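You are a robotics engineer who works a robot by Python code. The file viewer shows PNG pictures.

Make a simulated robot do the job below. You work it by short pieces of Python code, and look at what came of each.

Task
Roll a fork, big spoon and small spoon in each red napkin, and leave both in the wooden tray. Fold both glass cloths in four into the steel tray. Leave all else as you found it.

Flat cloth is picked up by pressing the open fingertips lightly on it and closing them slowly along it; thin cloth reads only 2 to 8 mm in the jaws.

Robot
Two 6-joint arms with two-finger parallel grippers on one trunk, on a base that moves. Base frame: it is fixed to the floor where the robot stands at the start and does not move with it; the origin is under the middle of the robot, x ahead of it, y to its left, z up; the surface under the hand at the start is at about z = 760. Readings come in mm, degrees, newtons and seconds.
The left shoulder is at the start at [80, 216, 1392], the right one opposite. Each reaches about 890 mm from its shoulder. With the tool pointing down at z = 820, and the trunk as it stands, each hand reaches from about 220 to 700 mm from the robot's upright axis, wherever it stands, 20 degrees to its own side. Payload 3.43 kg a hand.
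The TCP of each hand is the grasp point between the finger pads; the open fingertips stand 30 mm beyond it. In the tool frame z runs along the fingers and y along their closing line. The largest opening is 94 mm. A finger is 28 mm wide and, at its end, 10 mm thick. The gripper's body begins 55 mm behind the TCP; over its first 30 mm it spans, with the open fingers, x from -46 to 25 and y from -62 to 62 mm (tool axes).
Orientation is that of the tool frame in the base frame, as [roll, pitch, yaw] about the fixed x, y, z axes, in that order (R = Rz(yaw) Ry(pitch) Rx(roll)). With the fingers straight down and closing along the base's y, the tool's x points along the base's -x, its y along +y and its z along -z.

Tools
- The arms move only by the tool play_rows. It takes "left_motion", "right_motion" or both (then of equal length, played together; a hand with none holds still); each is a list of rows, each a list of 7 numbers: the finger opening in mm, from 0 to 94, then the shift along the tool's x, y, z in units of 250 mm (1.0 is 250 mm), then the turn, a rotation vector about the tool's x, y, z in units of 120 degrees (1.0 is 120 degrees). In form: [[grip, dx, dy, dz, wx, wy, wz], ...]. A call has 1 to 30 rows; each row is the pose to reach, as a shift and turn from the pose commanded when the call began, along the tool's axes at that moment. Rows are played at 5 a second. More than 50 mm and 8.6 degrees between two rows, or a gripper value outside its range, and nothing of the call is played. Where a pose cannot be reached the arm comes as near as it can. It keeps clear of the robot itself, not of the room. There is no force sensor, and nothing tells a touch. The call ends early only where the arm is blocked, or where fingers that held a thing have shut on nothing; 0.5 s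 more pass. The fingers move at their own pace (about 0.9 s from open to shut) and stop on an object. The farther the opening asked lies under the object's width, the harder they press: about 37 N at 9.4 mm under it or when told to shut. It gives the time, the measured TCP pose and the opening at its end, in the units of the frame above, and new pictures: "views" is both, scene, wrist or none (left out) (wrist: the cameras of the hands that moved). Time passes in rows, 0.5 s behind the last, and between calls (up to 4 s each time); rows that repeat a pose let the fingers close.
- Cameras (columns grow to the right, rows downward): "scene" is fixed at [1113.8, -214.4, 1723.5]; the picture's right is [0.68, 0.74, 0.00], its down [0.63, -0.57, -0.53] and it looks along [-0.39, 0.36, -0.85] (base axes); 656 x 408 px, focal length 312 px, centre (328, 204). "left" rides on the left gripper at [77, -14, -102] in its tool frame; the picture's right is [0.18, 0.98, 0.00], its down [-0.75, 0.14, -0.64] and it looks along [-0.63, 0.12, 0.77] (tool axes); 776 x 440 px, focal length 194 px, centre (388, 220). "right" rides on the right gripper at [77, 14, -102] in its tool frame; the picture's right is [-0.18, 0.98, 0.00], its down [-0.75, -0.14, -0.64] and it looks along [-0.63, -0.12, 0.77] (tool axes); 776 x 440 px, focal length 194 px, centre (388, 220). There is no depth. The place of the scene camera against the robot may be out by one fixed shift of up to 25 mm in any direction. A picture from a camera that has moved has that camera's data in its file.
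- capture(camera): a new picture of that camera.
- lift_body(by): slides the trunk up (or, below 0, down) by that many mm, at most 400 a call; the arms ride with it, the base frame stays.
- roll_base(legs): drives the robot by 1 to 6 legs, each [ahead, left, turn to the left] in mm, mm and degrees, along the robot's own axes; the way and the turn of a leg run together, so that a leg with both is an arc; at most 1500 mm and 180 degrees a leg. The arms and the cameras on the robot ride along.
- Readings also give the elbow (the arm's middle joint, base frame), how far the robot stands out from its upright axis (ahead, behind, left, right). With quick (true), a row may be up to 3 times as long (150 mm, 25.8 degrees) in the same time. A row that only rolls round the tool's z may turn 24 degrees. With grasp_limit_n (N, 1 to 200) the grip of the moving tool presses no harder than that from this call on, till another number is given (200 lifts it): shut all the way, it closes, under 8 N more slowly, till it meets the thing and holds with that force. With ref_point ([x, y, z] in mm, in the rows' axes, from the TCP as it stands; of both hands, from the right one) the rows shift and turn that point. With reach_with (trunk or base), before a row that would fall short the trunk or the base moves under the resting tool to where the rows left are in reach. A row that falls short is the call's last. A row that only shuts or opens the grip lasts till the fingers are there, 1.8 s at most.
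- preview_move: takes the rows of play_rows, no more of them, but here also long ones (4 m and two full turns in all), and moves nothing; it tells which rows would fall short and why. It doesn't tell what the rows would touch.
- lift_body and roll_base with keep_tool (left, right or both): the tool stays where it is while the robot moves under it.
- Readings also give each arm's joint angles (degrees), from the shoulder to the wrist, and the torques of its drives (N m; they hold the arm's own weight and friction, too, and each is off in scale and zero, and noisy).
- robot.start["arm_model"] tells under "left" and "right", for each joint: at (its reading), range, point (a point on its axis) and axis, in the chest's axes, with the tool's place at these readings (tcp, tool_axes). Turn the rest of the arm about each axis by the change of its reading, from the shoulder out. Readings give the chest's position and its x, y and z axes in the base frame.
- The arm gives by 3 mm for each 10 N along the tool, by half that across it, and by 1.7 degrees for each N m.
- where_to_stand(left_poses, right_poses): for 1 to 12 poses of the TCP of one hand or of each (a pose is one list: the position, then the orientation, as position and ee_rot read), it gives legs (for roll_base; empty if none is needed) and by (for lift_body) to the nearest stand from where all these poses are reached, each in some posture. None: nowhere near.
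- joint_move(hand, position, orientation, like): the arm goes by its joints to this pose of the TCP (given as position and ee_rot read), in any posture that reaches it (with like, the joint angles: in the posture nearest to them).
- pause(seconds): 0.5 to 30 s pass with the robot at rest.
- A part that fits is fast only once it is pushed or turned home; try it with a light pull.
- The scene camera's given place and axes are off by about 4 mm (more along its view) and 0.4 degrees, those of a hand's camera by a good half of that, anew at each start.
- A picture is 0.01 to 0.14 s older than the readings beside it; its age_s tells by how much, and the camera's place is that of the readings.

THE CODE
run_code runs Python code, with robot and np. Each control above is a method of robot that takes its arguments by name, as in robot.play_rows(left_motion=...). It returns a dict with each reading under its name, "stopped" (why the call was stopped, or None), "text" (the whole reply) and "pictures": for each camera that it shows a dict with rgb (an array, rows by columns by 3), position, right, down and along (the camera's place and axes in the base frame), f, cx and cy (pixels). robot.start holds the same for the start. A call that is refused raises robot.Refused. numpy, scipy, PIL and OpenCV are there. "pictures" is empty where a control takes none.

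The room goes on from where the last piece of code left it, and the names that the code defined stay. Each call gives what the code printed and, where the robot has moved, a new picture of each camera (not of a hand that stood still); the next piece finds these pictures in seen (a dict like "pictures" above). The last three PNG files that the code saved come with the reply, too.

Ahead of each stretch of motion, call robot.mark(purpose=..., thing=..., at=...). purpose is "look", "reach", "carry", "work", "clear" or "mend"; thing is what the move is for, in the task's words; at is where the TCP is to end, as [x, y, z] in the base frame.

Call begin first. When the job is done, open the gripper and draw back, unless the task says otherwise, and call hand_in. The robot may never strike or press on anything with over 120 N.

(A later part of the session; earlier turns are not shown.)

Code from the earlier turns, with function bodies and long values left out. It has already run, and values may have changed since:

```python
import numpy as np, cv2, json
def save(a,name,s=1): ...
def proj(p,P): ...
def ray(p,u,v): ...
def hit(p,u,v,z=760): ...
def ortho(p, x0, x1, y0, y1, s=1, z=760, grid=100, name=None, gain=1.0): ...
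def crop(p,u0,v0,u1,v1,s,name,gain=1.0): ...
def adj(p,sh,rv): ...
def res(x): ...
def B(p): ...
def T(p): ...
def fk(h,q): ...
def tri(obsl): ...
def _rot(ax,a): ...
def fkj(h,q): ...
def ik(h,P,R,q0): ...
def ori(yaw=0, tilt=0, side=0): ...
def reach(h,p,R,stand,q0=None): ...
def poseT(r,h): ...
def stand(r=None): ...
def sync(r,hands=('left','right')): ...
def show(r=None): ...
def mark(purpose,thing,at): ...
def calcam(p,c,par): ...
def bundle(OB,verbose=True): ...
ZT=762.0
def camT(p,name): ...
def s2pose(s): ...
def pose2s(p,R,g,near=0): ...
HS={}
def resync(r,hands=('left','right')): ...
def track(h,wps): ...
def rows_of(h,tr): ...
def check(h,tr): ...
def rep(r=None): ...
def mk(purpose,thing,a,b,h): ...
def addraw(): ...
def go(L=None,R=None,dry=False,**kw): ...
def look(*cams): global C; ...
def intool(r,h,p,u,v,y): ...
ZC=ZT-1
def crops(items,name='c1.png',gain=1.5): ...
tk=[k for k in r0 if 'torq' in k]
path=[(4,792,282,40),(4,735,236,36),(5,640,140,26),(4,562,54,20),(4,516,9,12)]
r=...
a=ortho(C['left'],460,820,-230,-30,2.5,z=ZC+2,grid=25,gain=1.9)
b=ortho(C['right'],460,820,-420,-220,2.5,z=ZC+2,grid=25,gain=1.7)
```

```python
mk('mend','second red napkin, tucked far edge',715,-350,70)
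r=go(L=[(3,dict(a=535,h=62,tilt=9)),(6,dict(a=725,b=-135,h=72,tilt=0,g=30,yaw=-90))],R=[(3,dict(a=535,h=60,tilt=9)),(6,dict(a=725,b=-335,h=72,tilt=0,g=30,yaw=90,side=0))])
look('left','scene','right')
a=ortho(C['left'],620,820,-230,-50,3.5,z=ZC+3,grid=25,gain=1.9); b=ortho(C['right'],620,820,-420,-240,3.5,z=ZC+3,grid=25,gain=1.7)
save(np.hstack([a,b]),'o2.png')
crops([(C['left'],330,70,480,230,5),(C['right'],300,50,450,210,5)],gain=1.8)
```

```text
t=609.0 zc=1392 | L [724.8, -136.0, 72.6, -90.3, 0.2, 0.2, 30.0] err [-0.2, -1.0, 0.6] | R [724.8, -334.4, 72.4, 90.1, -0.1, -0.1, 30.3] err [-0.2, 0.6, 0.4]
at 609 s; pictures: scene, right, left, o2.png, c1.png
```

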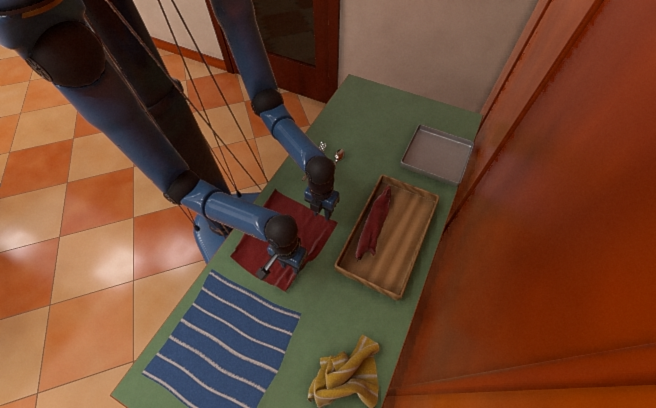

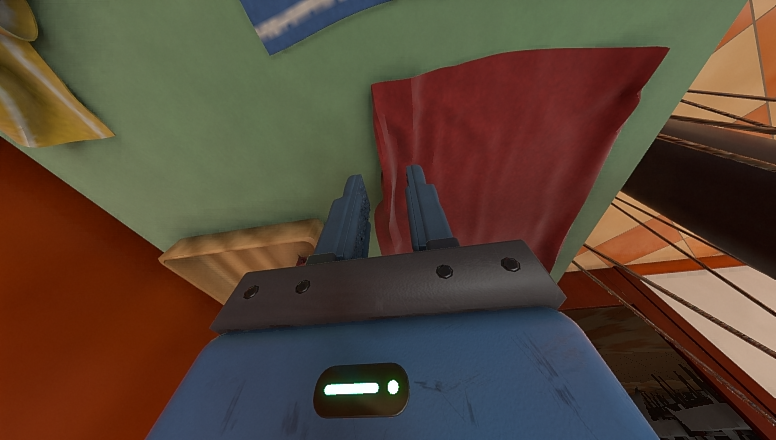

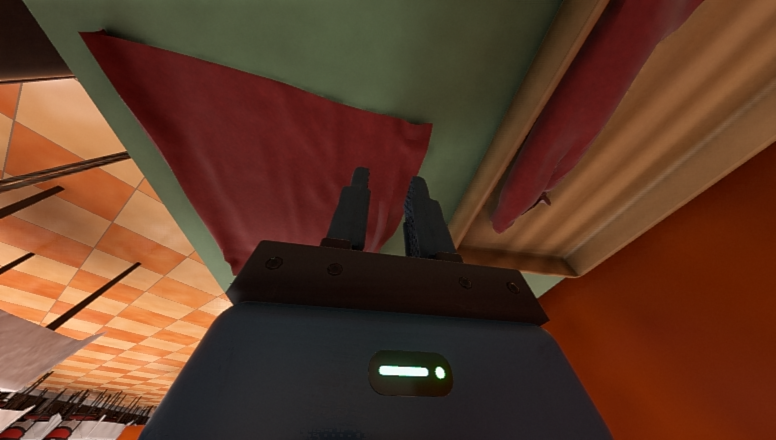

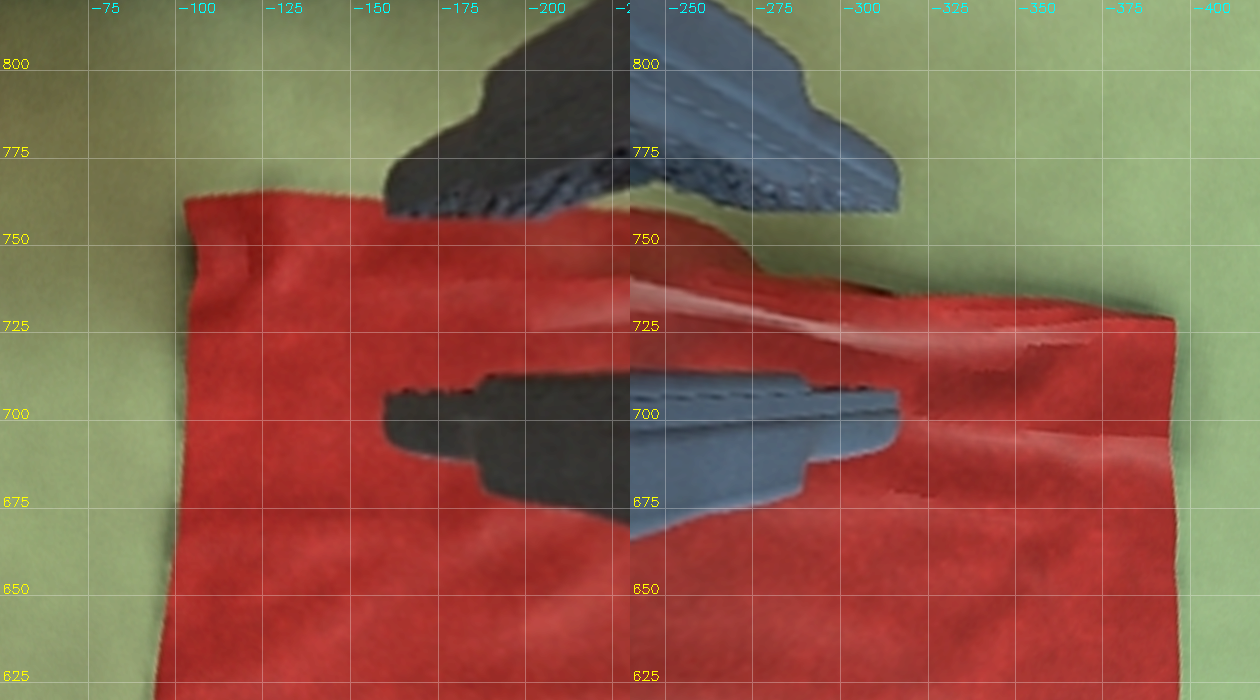

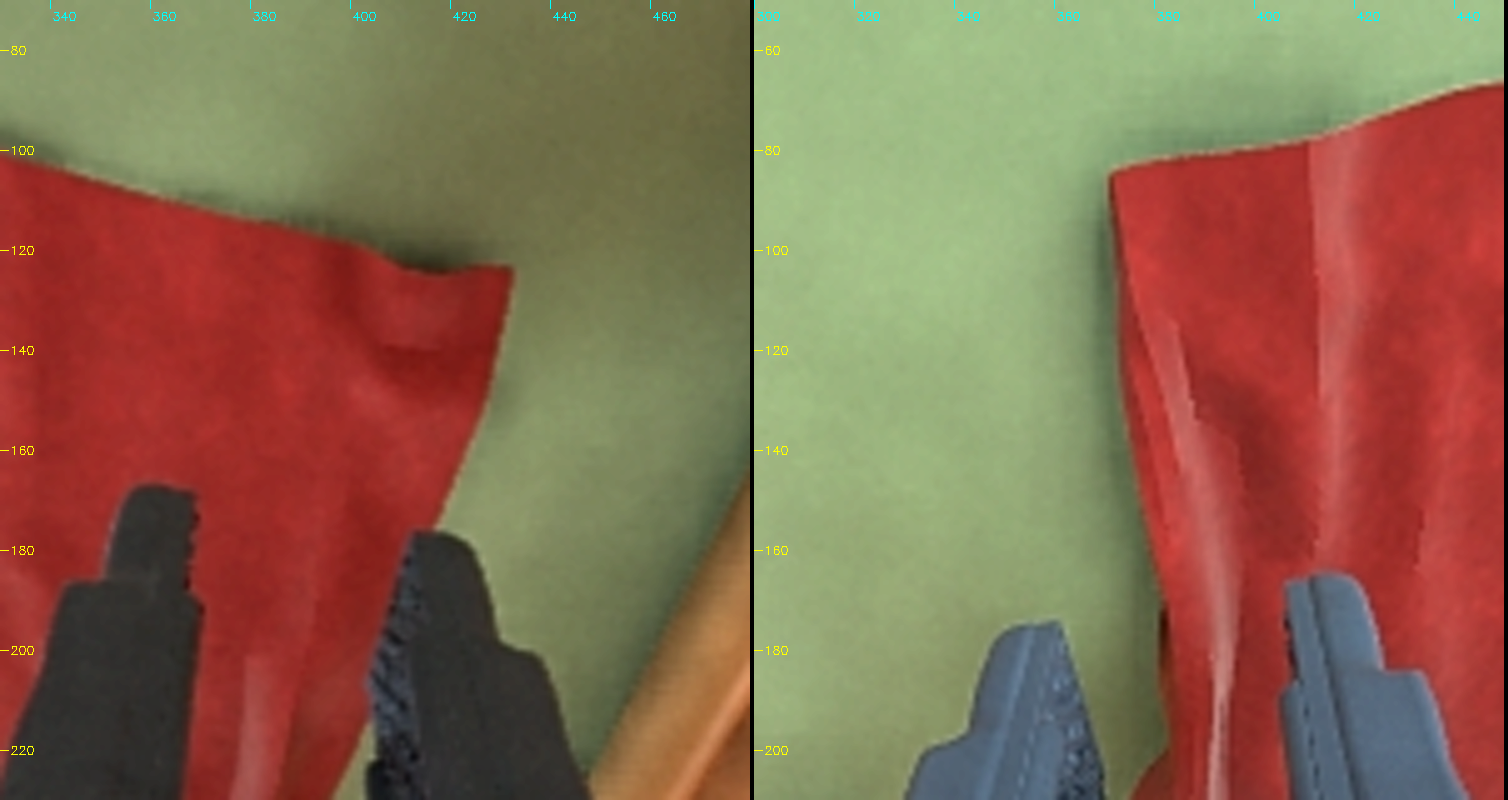

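```python
mk('reach','fork',563,86,60)
r=go(L=[(8,dict(a=566,b=78,h=60,g=30))],R=[(8,dict(a=720,b=-480,h=95))])
look('left','scene','right')
a=ortho(C['left'],500,700,-10,230,4,z=ZC+8,grid=25,gain=1.7,name='o2.png')
y=ortho(C['right'],860,1110,-680,-360,3,z=ZC+15,grid=50,gain=1.5,name='o1.png')
```

```text
t=610.9 zc=1392 | L [565.8, 77.1, 60.2, -90.3, 0.3, -0.0, 30.0] err [-0.2, -0.9, 0.2] | R [720.6, -479.4, 94.5, 90.1, -0.1, -0.0, 30.3] err [0.6, 0.6, -0.5]
at 611 s; pictures: scene, right, left, o2.png, o1.png
```

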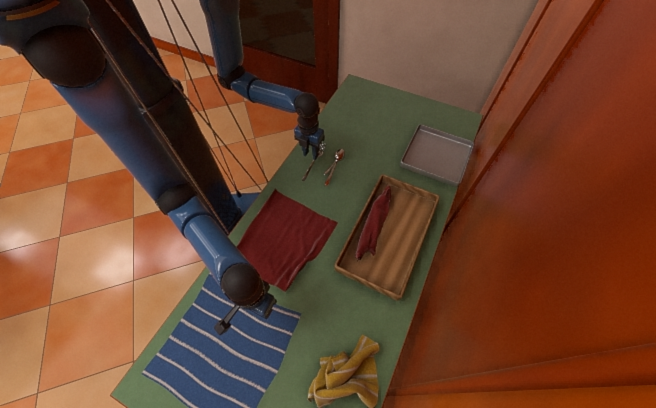

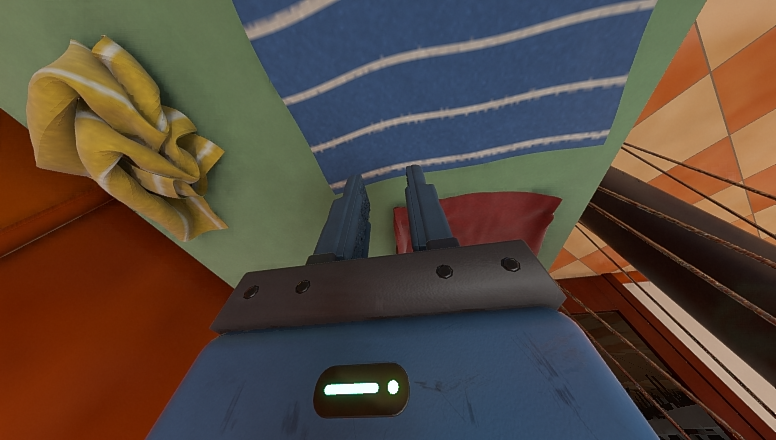

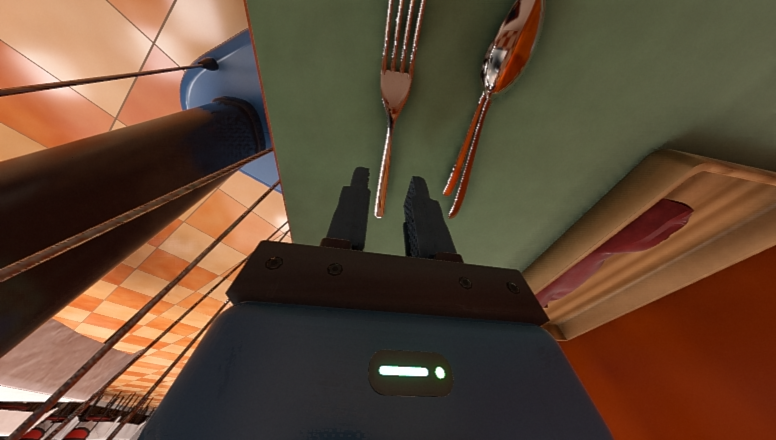

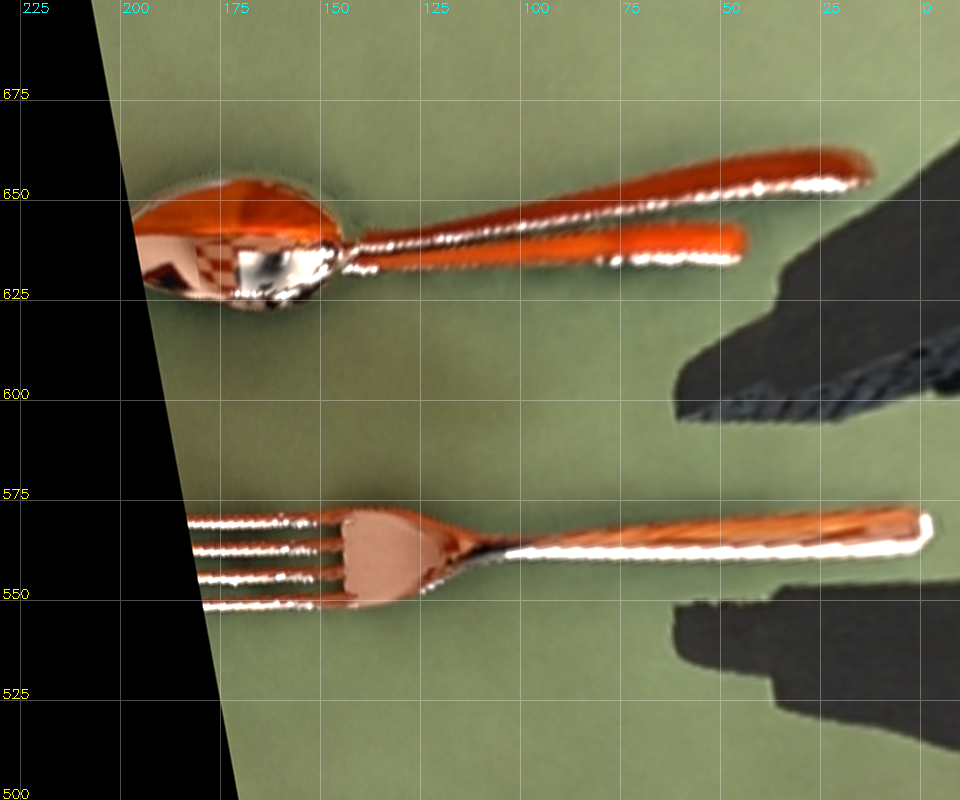

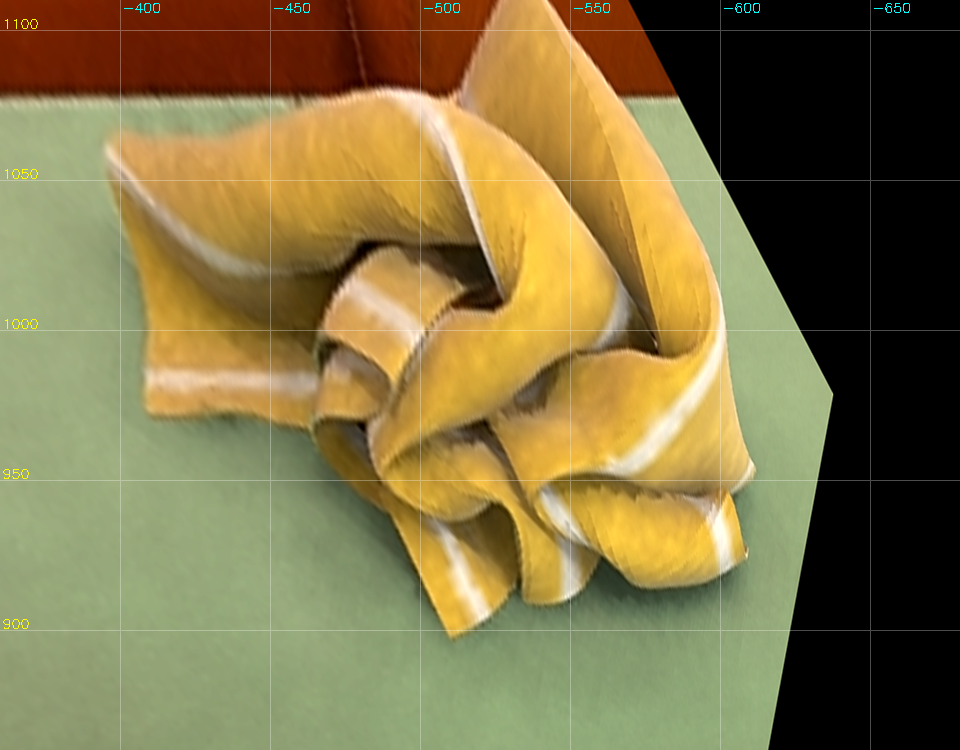

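```python
mk('reach','fork',563.8,88,3)
r=go(L=[(5,dict(a=563.8,b=88,h=2.8,yaw=-88,g=28))])
r=go(L=[(1,dict(g=0))],grasp_limit_n=25)
assert r['left_grip_width']>3
mk('carry','fork onto the second red napkin',664,-241,5)
r=go(L=[(3,dict(a=566,b=80,h=48,yaw=-78)),(19,dict(a=658,b=-222,h=56,yaw=76)),(3,dict(a=664,b=-241,h=18,yaw=87.7))])
r=go(L=[(2,dict(h=5)),(1,dict(g=26))])
mk('reach','big spoon',640,175,55)
r=go(L=[(3,dict(h=52,b=-232)),(10,dict(a=640,b=178,h=58,yaw=94,g=50))])
look('left','scene','right')
a=ortho(C['left'],580,700,60,240,5,z=ZC+7,grid=25,gain=1.7,name='o2.png')
im=ortho(C['scene'],440,860,-440,260,1.6,z=ZC+3,grid=50,gain=1.7,name='o1.png')
```

```text
t=612.5 zc=1392 | L [564.1, 87.5, 2.8, -88.1, -0.0, 0.1, 27.0] err [0.3, -0.5, 0.0] | R [720.8, -479.0, 94.5, 90.1, -0.1, -0.1, 30.3] err [0.8, 1.0, -0.5]
t=614.1 zc=1392 | L [564.4, 87.3, 2.9, -88.1, -0.1, 0.1, 7.0] err [0.6, -0.7, 0.1] | R [720.9, -479.0, 94.5, 90.1, -0.1, -0.1, 30.3] err [0.9, 1.0, -0.5]
t=620.3 zc=1392 | L [663.2, -242.1, 18.1, 87.6, -0.0, -0.0, 7.0] err [-0.8, -1.1, 0.1] | R [720.9, -479.1, 94.5, 90.1, -0.1, -0.1, 30.3] err [0.9, 0.9, -0.5]
t=621.5 zc=1392 | L [663.6, -241.7, 5.1, 87.6, -0.0, -0.0, 25.9] err [-0.4, -0.7, 0.1] | R [720.9, -479.1, 94.5, 90.1, -0.1, -0.1, 30.3] err [0.9, 0.9, -0.5]
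t=624.8 zc=1392 | L [640.6, 177.8, 58.2, 93.8, 0.2, 0.0, 50.0] err [0.6, -0.2, 0.2] | R [720.9, -479.0, 94.5, 90.1, -0.1, -0.1, 30.3] err [0.9, 1.0, -0.5]
at 625 s; pictures: scene, left, o2.png, o1.png
```

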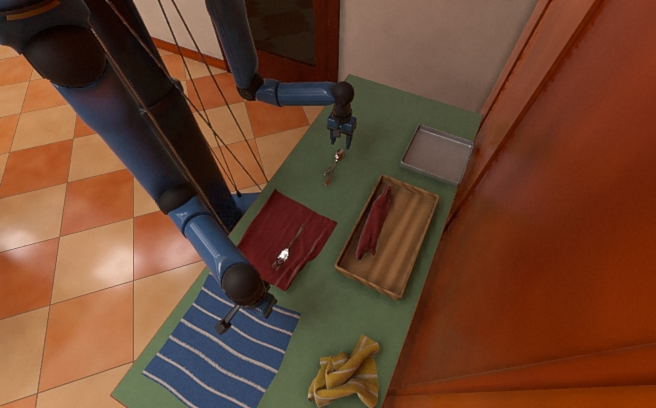

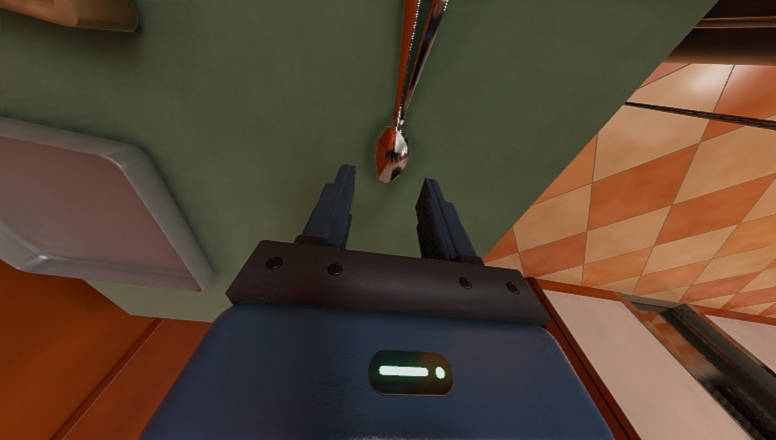

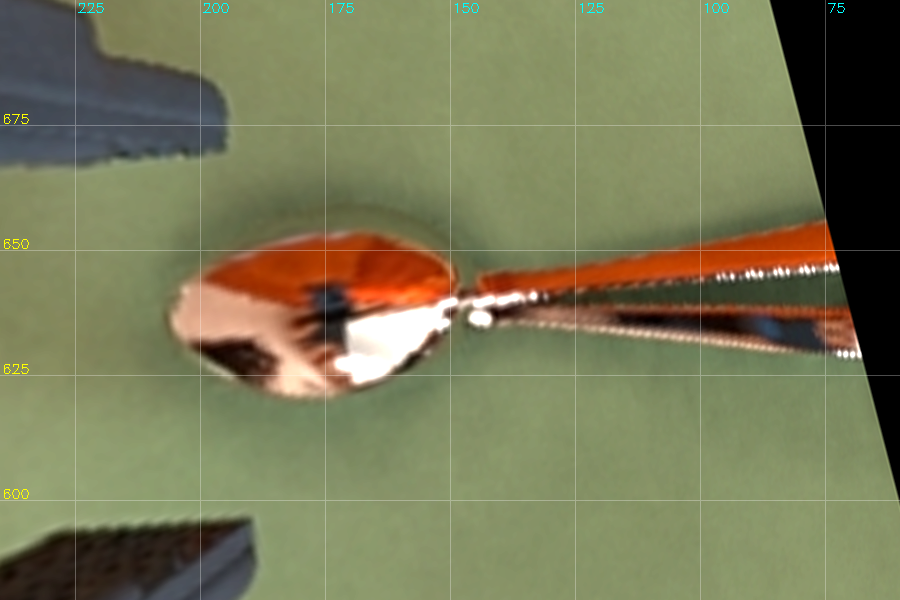

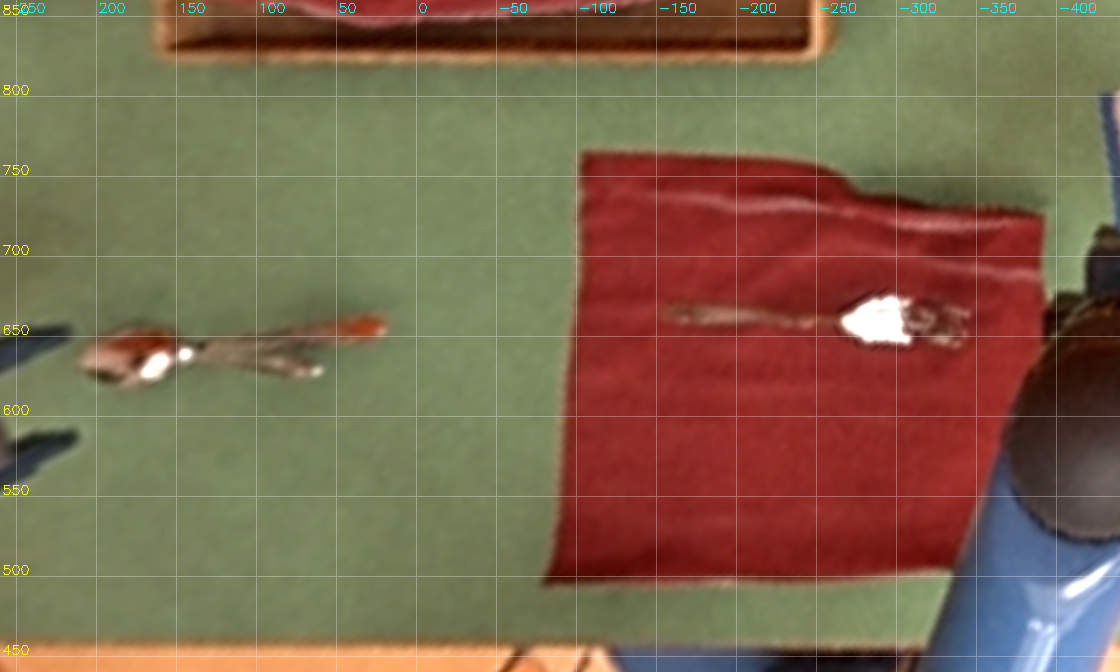

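```python
mk('reach','big and small spoon',639.5,108,0)
r=go(L=[(4,dict(a=639.5,b=110,h=22,yaw=93.5,g=34)),(3,dict(b=108,h=-0.4))])
r=go(L=[(1,dict(g=0))],grasp_limit_n=35)
look('left'); c0=C['left']
assert r['left_grip_width']>3
mk('carry','big and small spoon onto the fork',657,-254,17)
r=go(L=[(3,dict(h=10,b=102)),(3,dict(h=22,b=70,a=642))])
look('left','scene')
crops([(c0,320,20,480,260,3),(C['left'],320,20,480,260,3),(C['scene'],300,130,370,210,8)],gain=1.6)
```

```text
t=626.6 zc=1392 | L [640.5, 107.5, -0.7, 93.3, 0.2, 0.1, 33.7] err [1.0, -0.5, -0.3] | R [721.0, -479.0, 94.5, 90.1, -0.1, -0.1, 30.3] err [1.0, 1.0, -0.5]
t=627.6 zc=1392 | L [643.5, 106.9, 5.0, 93.2, 0.9, 0.3, 3.0] err [4.0, -1.1, 5.4] | R [720.4, -479.5, 94.5, 90.1, -0.0, -0.0, 30.3] err [0.4, 0.5, -0.5]
Traceback (most recent call last):
  File "code156", line 5, in <module>
    assert r['left_grip_width']>3
           ^^^^^^^^^^^^^^^^^^^^^^
AssertionError
at 628 s; pictures: scene, left
```

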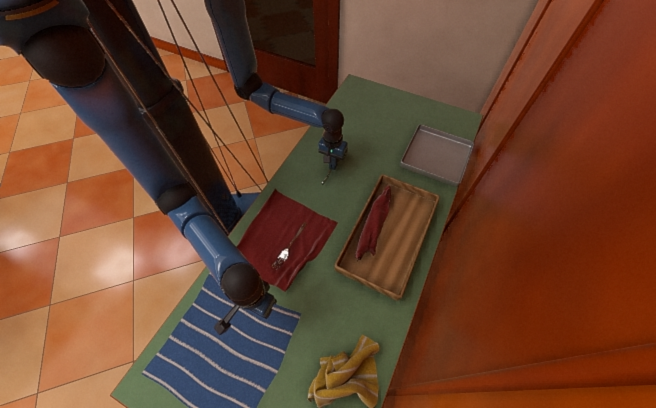

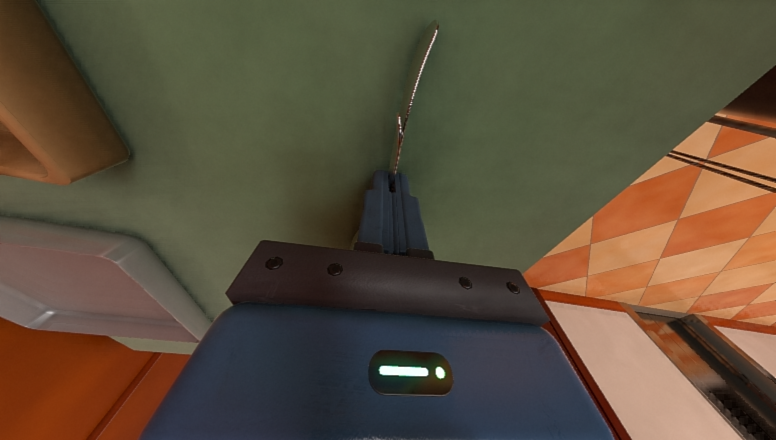

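```python
mk('carry','big and small spoon onto the fork',641,100,28)
r=go(L=[(4,dict(h=28,a=641,b=104))])
look('left','scene','right')
crops([(C['left'],320,10,480,260,4),(C['scene'],300,130,370,210,12)],gain=1.7)
```

```text
t=628.8 zc=1392 | L [641.8, 103.2, 27.6, 93.3, 0.1, 0.0, 1.9] err [0.8, -0.8, -0.4] | R [720.9, -479.3, 94.9, 90.1, -0.1, -0.1, 30.3] err [0.9, 0.7, -0.1]
at 629 s; pictures: scene, left, c1.png
```

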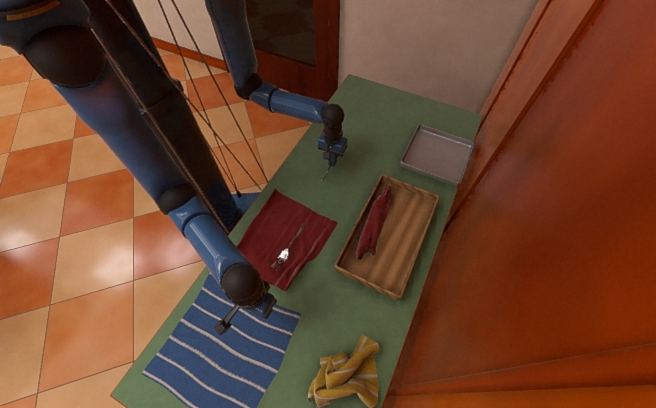

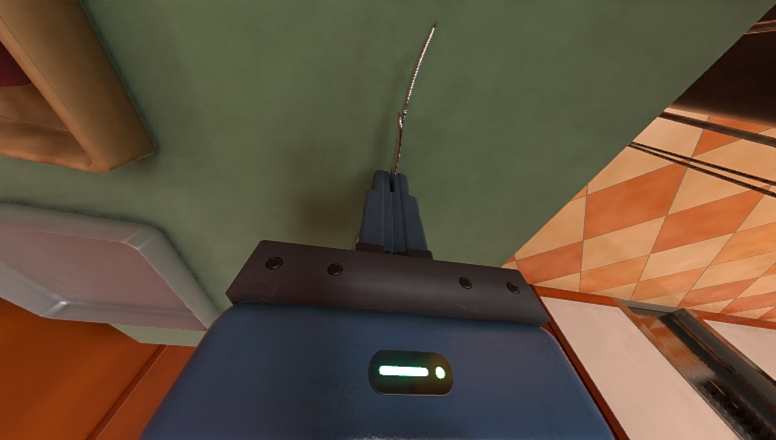

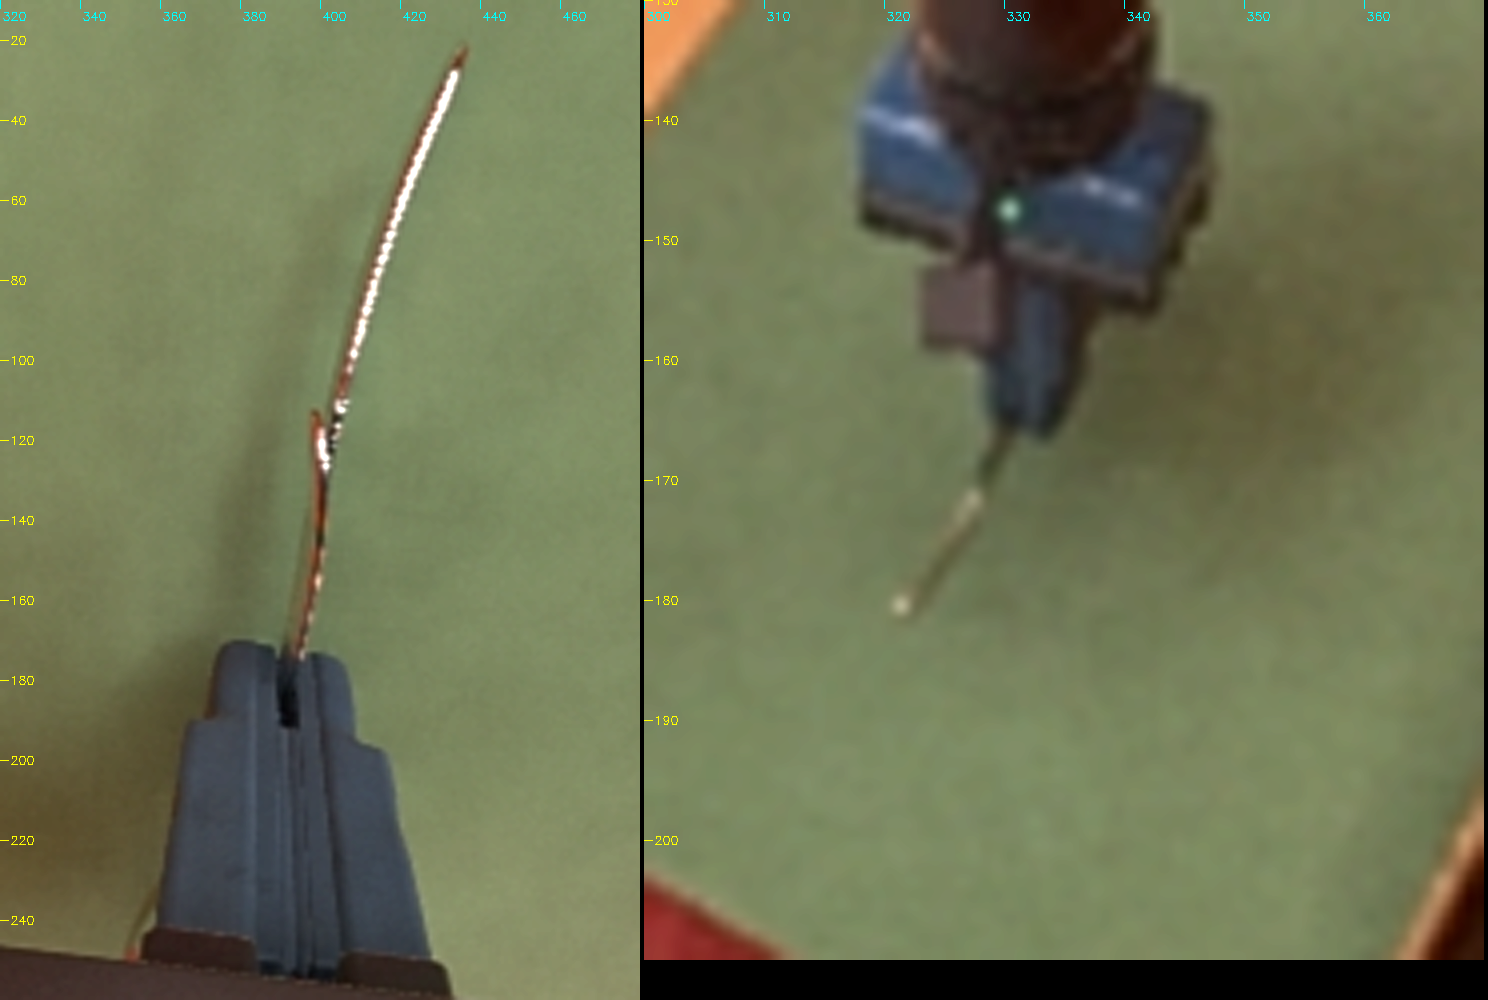

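```python
mk('mend','spoons, set them down bowl up',641,104,11)
r=go(L=[(3,dict(h=11.5)),(2,dict(g=34,h=13)),(4,dict(h=62,b=135))])
look('left','scene','right')
a=ortho(C['left'],560,720,0,240,4.5,z=ZC+8,grid=25,gain=1.7,name='o2.png')
crops([(C['scene'],300,130,370,210,12)],gain=1.7)
```

```text
t=631.2 zc=1392 | L [642.0, 134.2, 62.1, 93.3, 0.1, -0.1, 34.0] err [1.0, -0.8, 0.1] | R [720.8, -479.2, 94.9, 90.1, -0.1, -0.1, 30.3] err [0.8, 0.8, -0.1]
at 631 s; pictures: scene, left, o2.png, c1.png
```

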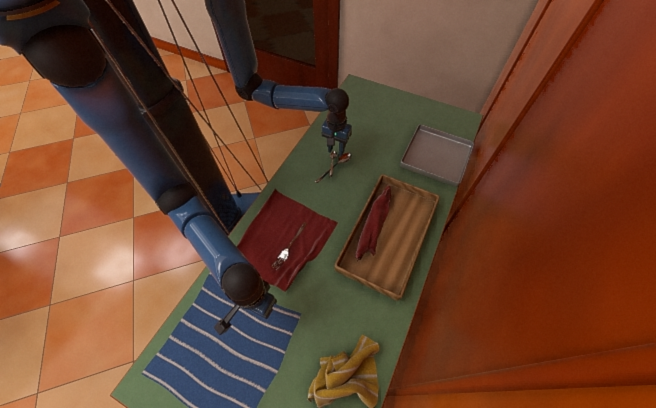

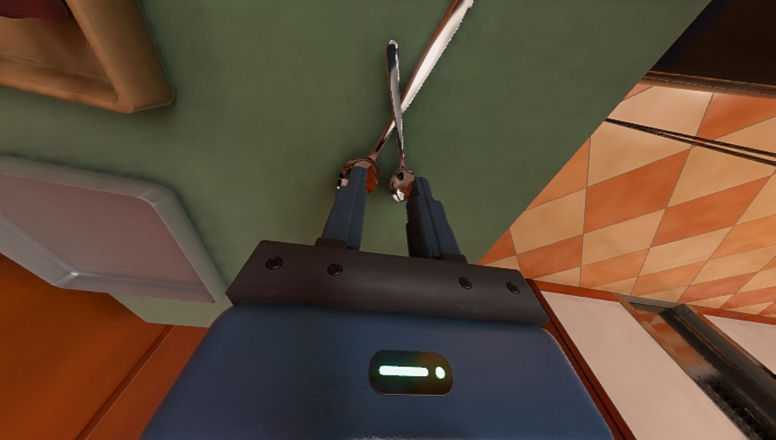

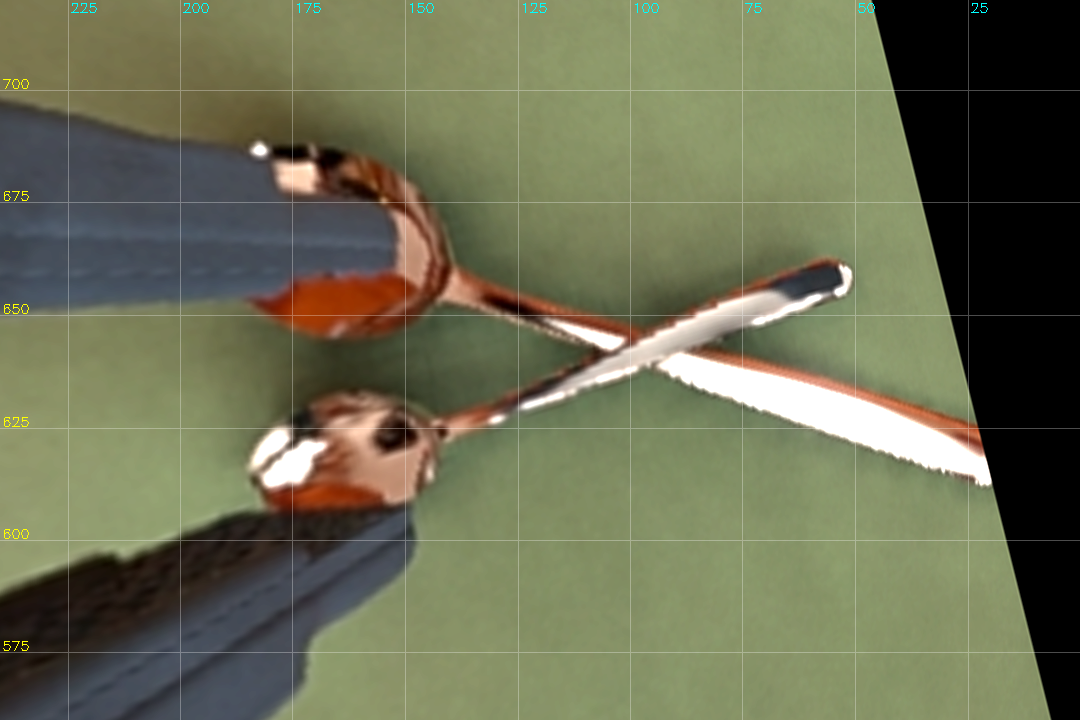

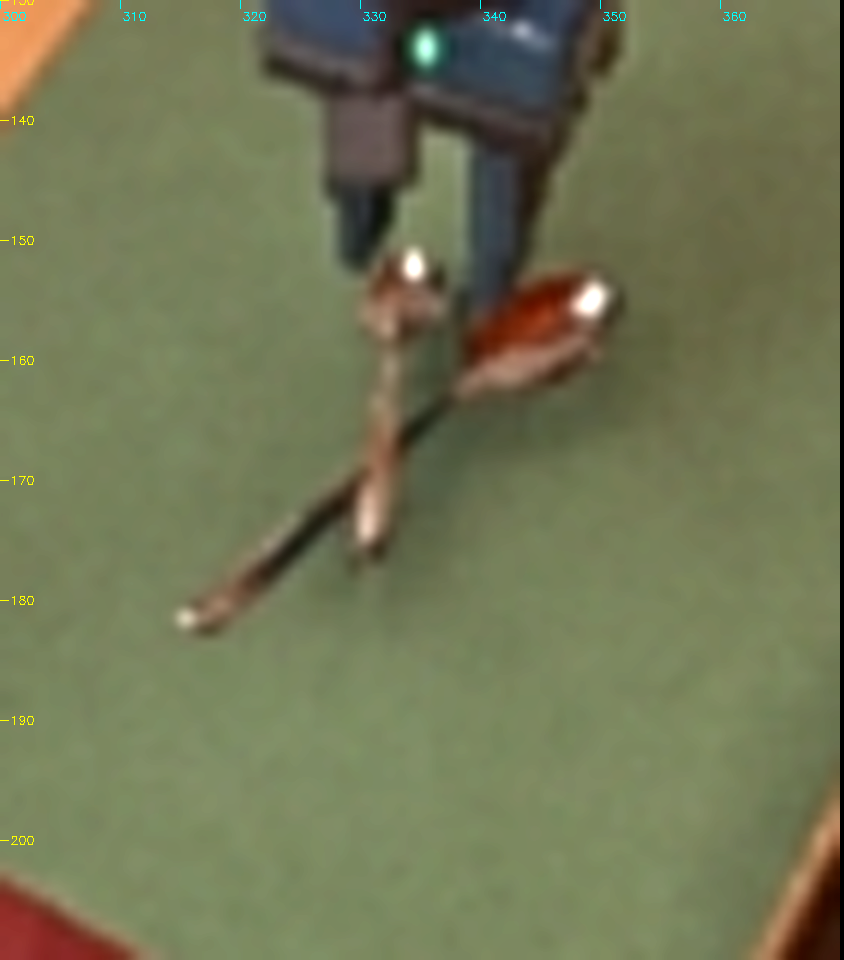

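```python
mk('reach','small spoon',618.5,163,0.5)
r=go(L=[(5,dict(a=618,b=163,h=24,yaw=109,g=34)),(3,dict(h=0.5))])
r=go(L=[(1,dict(g=0))],grasp_limit_n=35)
look('left'); c0=C['left']
assert r['left_grip_width']>20
mk('carry','small spoon onto the fork',661,-312,9)
r=go(L=[(4,dict(a=618,b=158,h=45,yaw=104))])
look('left','scene')
crops([(c0,320,20,480,260,3),(C['left'],320,20,480,260,3),(C['scene'],300,130,370,210,8)],gain=1.6)
```

```text
t=633.1 zc=1392 | L [619.0, 163.0, 0.9, 108.7, -0.0, -0.2, 34.0] err [1.0, -0.0, 0.4] | R [720.7, -479.2, 94.9, 90.1, -0.1, -0.1, 30.3] err [0.7, 0.8, -0.1]
t=633.9 zc=1392 | L [618.7, 162.6, 0.9, 108.7, 0.1, -0.2, 26.6] err [0.7, -0.4, 0.4] | R [720.8, -479.2, 94.9, 90.1, -0.1, -0.1, 30.3] err [0.8, 0.8, -0.1]
t=635.1 zc=1392 | L [618.2, 157.6, 44.9, 103.8, 0.1, -0.1, 26.6] err [0.2, -0.4, -0.1] | R [720.8, -479.2, 94.9, 90.1, -0.1, -0.1, 30.3] err [0.8, 0.8, -0.1]
at 635 s; pictures: scene, left, c1.png
```

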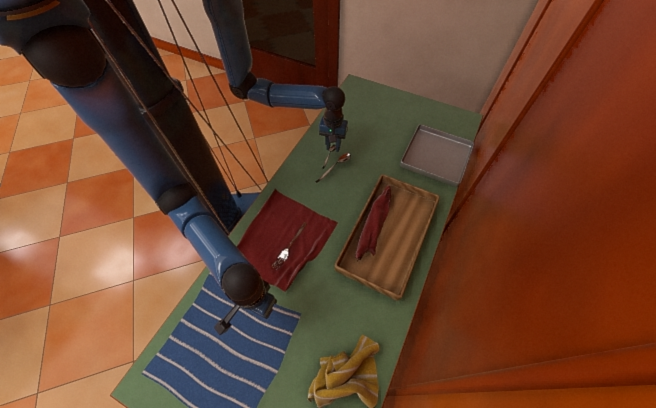

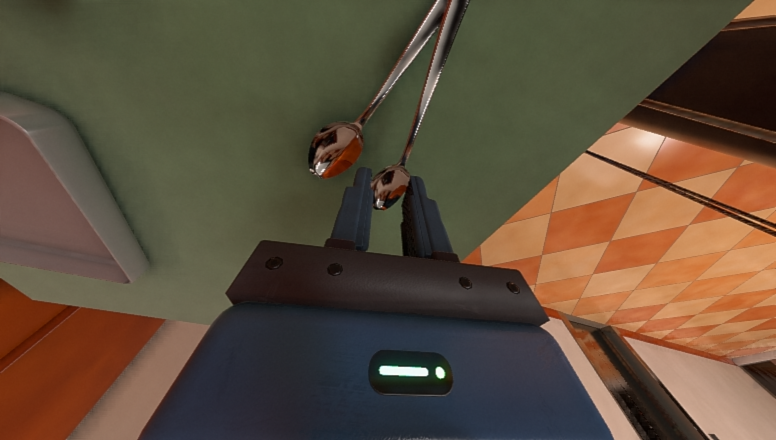

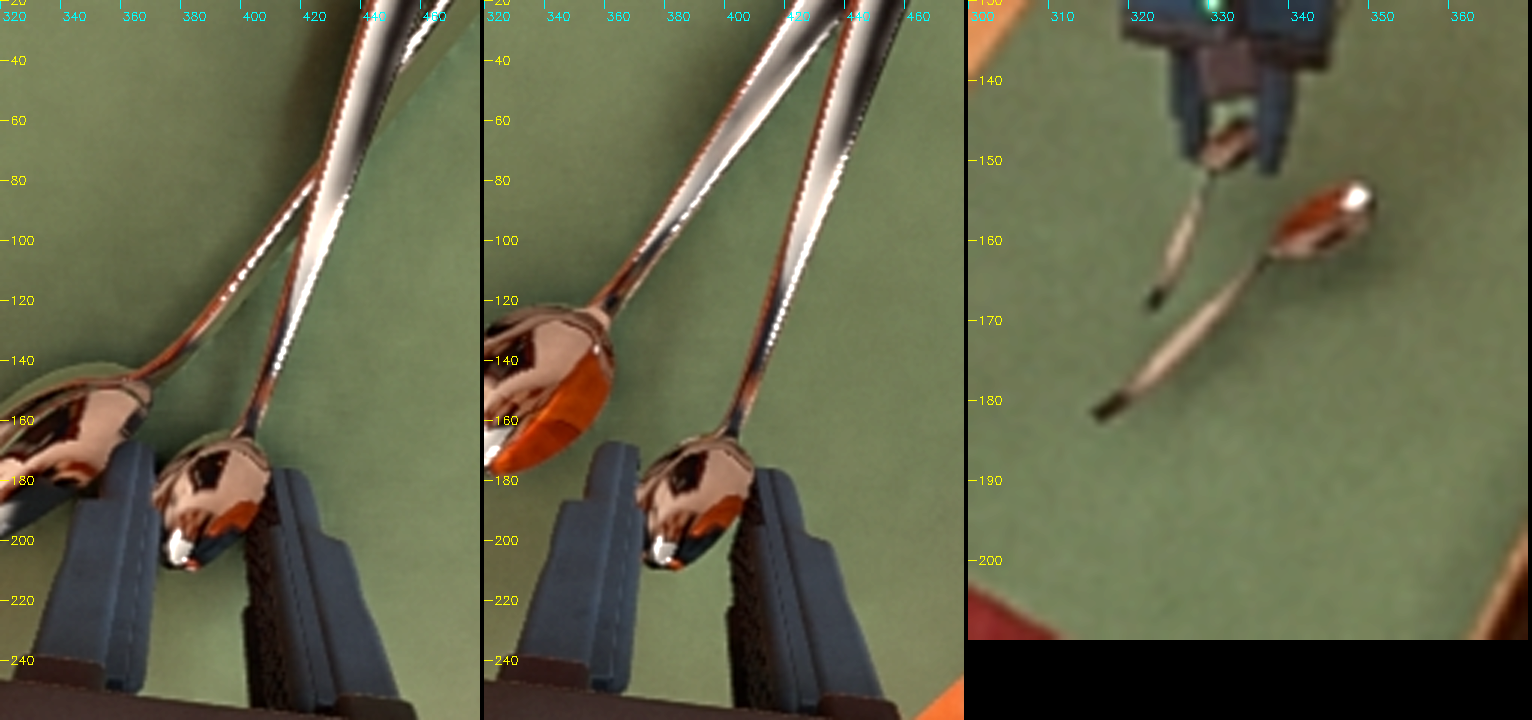

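```python
p1=hit(C['left'],403,160,ZT+45+11); p2=hit(C['left'],447,20,ZT+45+18); pb=hit(C['left'],389,186,ZT+45+6)
print(p1,p2,pb,np.degrees(np.arctan2(*(p1-p2)[[1,0]])))
a=ortho(C['left'],580,720,40,240,4.5,z=ZC+11,grid=25,gain=1.7,name='o2.png')
```

```text
[619.29 131.79 818.  ] [632.18  67.83 825.  ] [618.3  155.82 813.  ] 101.39619014178257
at 635 s; pictures: o2.png
```

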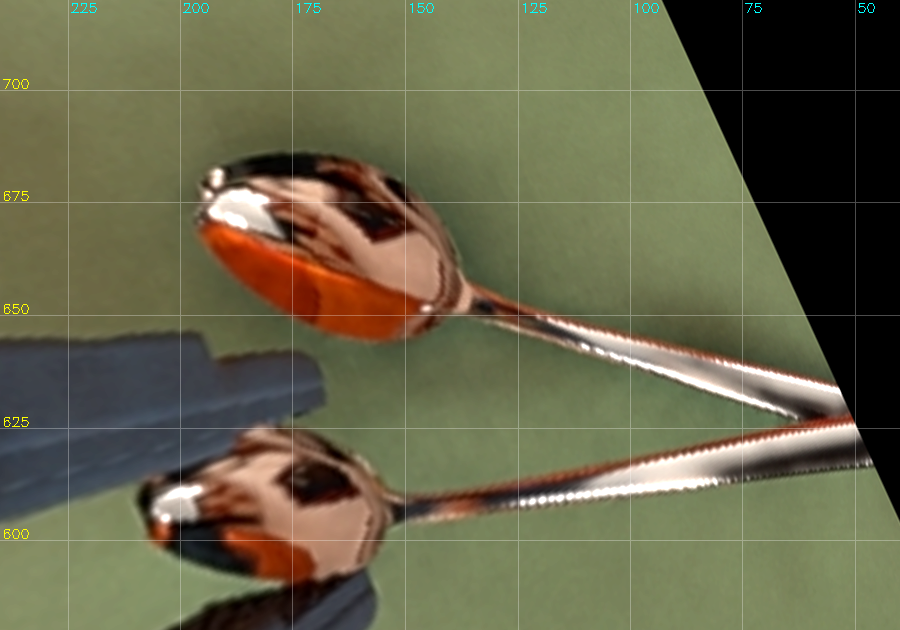

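```python
mk('carry','small spoon onto the fork',661,-311,9)
r=go(L=[(2,dict(a=622,b=130,h=56,yaw=92)),(20,dict(a=658,b=-290,h=52,yaw=-74)),(3,dict(a=661,b=-311,h=26,yaw=-85))])
r=go(L=[(3,dict(h=9)),(1,dict(g=40))])
look('left'); c0=C['left']
mk('reach','big spoon',646,110,55)
r=go(L=[(3,dict(h=55,b=-302)),(11,dict(a=644,b=104,h=56,yaw=-108,g=30))])
look('left','scene','right')
a=ortho(C['left'],580,720,40,240,4.5,z=ZC+11,grid=25,gain=1.7,name='o2.png')
crops([(c0,300,0,500,250,3),(C['scene'],260,210,330,290,9)],gain=1.6)
```

```text
t=641.3 zc=1392 | L [660.4, -311.7, 26.1, -85.1, 0.1, 0.0, 26.6] err [-0.6, -0.7, 0.1] | R [720.8, -479.3, 94.8, 90.1, -0.1, -0.1, 30.3] err [0.8, 0.7, -0.2]
t=642.5 zc=1392 | L [660.7, -311.6, 9.4, -85.1, -0.0, 0.1, 39.6] err [-0.3, -0.6, 0.4] | R [720.8, -479.3, 94.8, 90.1, -0.1, -0.1, 30.3] err [0.8, 0.7, -0.2]
t=646.1 zc=1392 | L [644.9, 102.8, 55.8, -108.2, 0.1, 0.1, 29.6] err [0.9, -1.2, -0.2] | R [720.8, -479.3, 94.8, 90.1, -0.1, -0.1, 30.3] err [0.8, 0.7, -0.2]
at 646 s; pictures: scene, left, o2.png, c1.png
```

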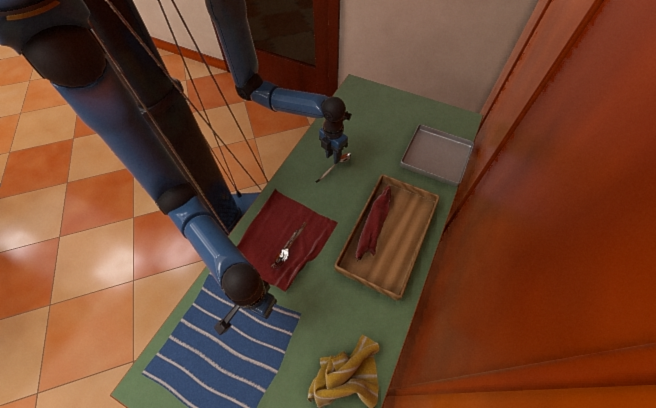

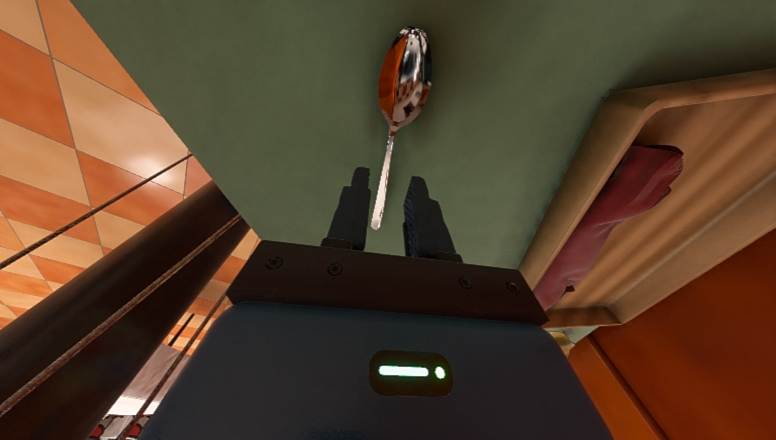

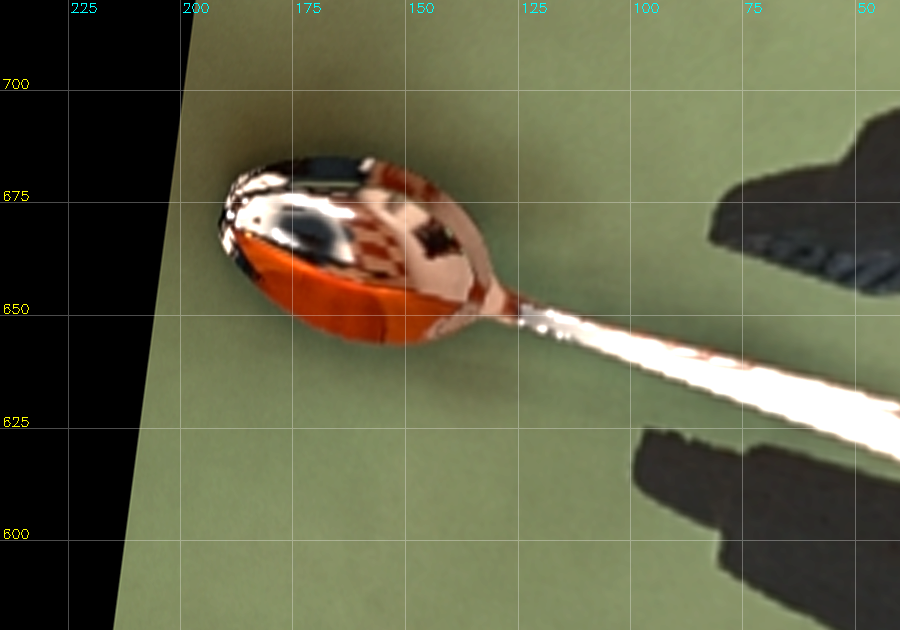

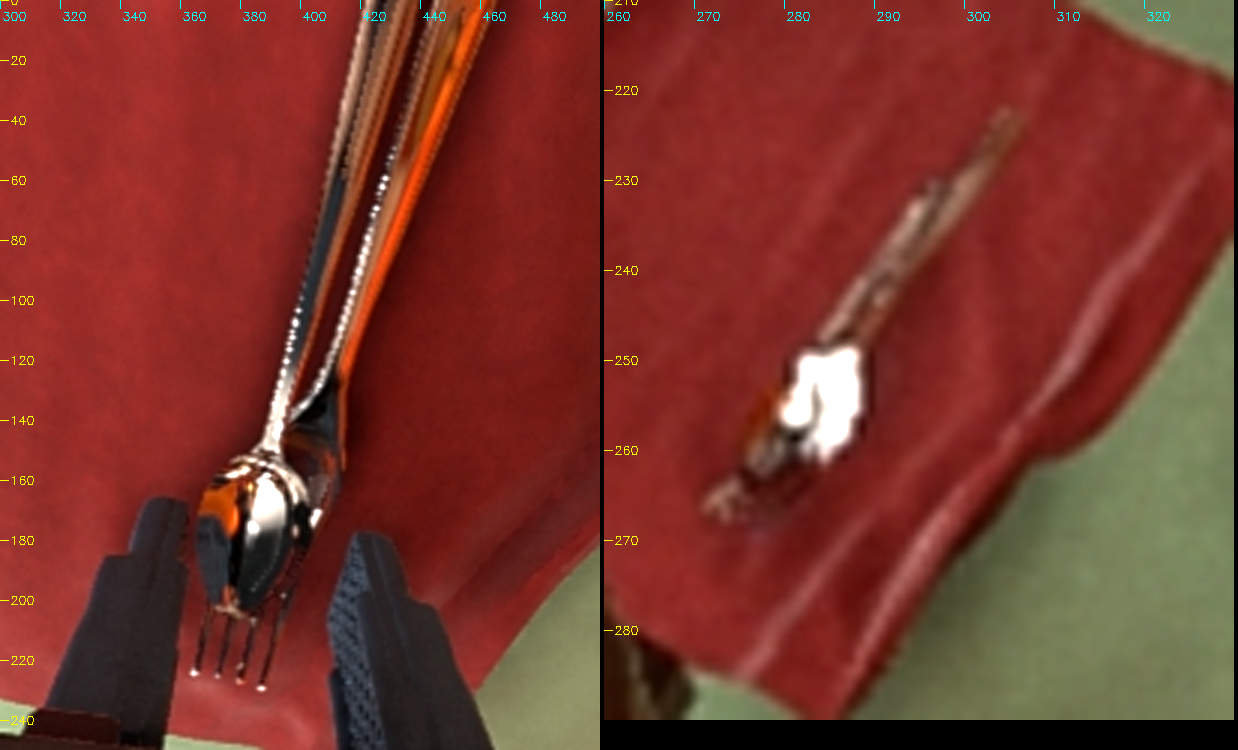

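```python
mk('reach','big spoon',644,105,6.5)
r=go(L=[(5,dict(a=643.5,b=106,h=6.5))])
r=go(L=[(1,dict(g=0))],grasp_limit_n=25)
assert r['left_grip_width']>3
mk('carry','big spoon onto the fork',662,-241,19)
r=go(L=[(3,dict(a=645,b=98,h=48,yaw=-104)),(8,dict(a=661,b=-220,h=58,yaw=-93)),(3,dict(a=662,b=-240,h=32,yaw=-92.3)),(2,dict(h=19)),(1,dict(g=28))])
mk('reach','second red napkin, far edge',738,-125,55)
r=go(L=[(3,dict(h=66,b=-232)),(6,dict(a=730,b=-135,h=62,g=40,yaw=-90))],R=[(3,dict()),(6,dict(a=706,b=-362,h=62,g=42,yaw=90))])
look('left','scene','right')
a=ortho(C['left'],600,800,-240,-60,3.3,z=ZC+3,grid=25,gain=1.9); b=ortho(C['right'],600,800,-440,-260,3.3,z=ZC+3,grid=25,gain=1.7)
save(np.hstack([a,b]),'o2.png')
```

```text
t=647.5 zc=1392 | L [644.6, 105.1, 6.8, -108.2, 0.1, 0.2, 29.6] err [1.1, -0.9, 0.3] | R [720.8, -479.2, 94.8, 90.1, -0.1, -0.1, 30.3] err [0.8, 0.8, -0.2]
t=649.2 zc=1392 | L [643.9, 105.1, 6.4, -108.2, -0.0, 0.2, 6.3] err [0.4, -0.9, -0.1] | R [720.7, -479.2, 94.9, 90.1, -0.1, -0.1, 30.3] err [0.7, 0.8, -0.1]
t=653.3 zc=1392 | L [661.9, -241.0, 19.7, -92.3, 0.2, -0.0, 28.1] err [-0.1, -1.0, 0.7] | R [720.8, -479.3, 94.8, 90.1, -0.1, -0.1, 30.3] err [0.8, 0.7, -0.2]
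t=655.6 zc=1392 | L [729.7, -136.1, 62.1, -90.3, 0.2, 0.1, 40.3] err [-0.3, -1.1, 0.1] | R [705.8, -361.2, 61.9, 90.1, -0.5, 0.1, 42.5] err [-0.2, 0.8, -0.1]
at 656 s; pictures: scene, right, left, o2.png
```

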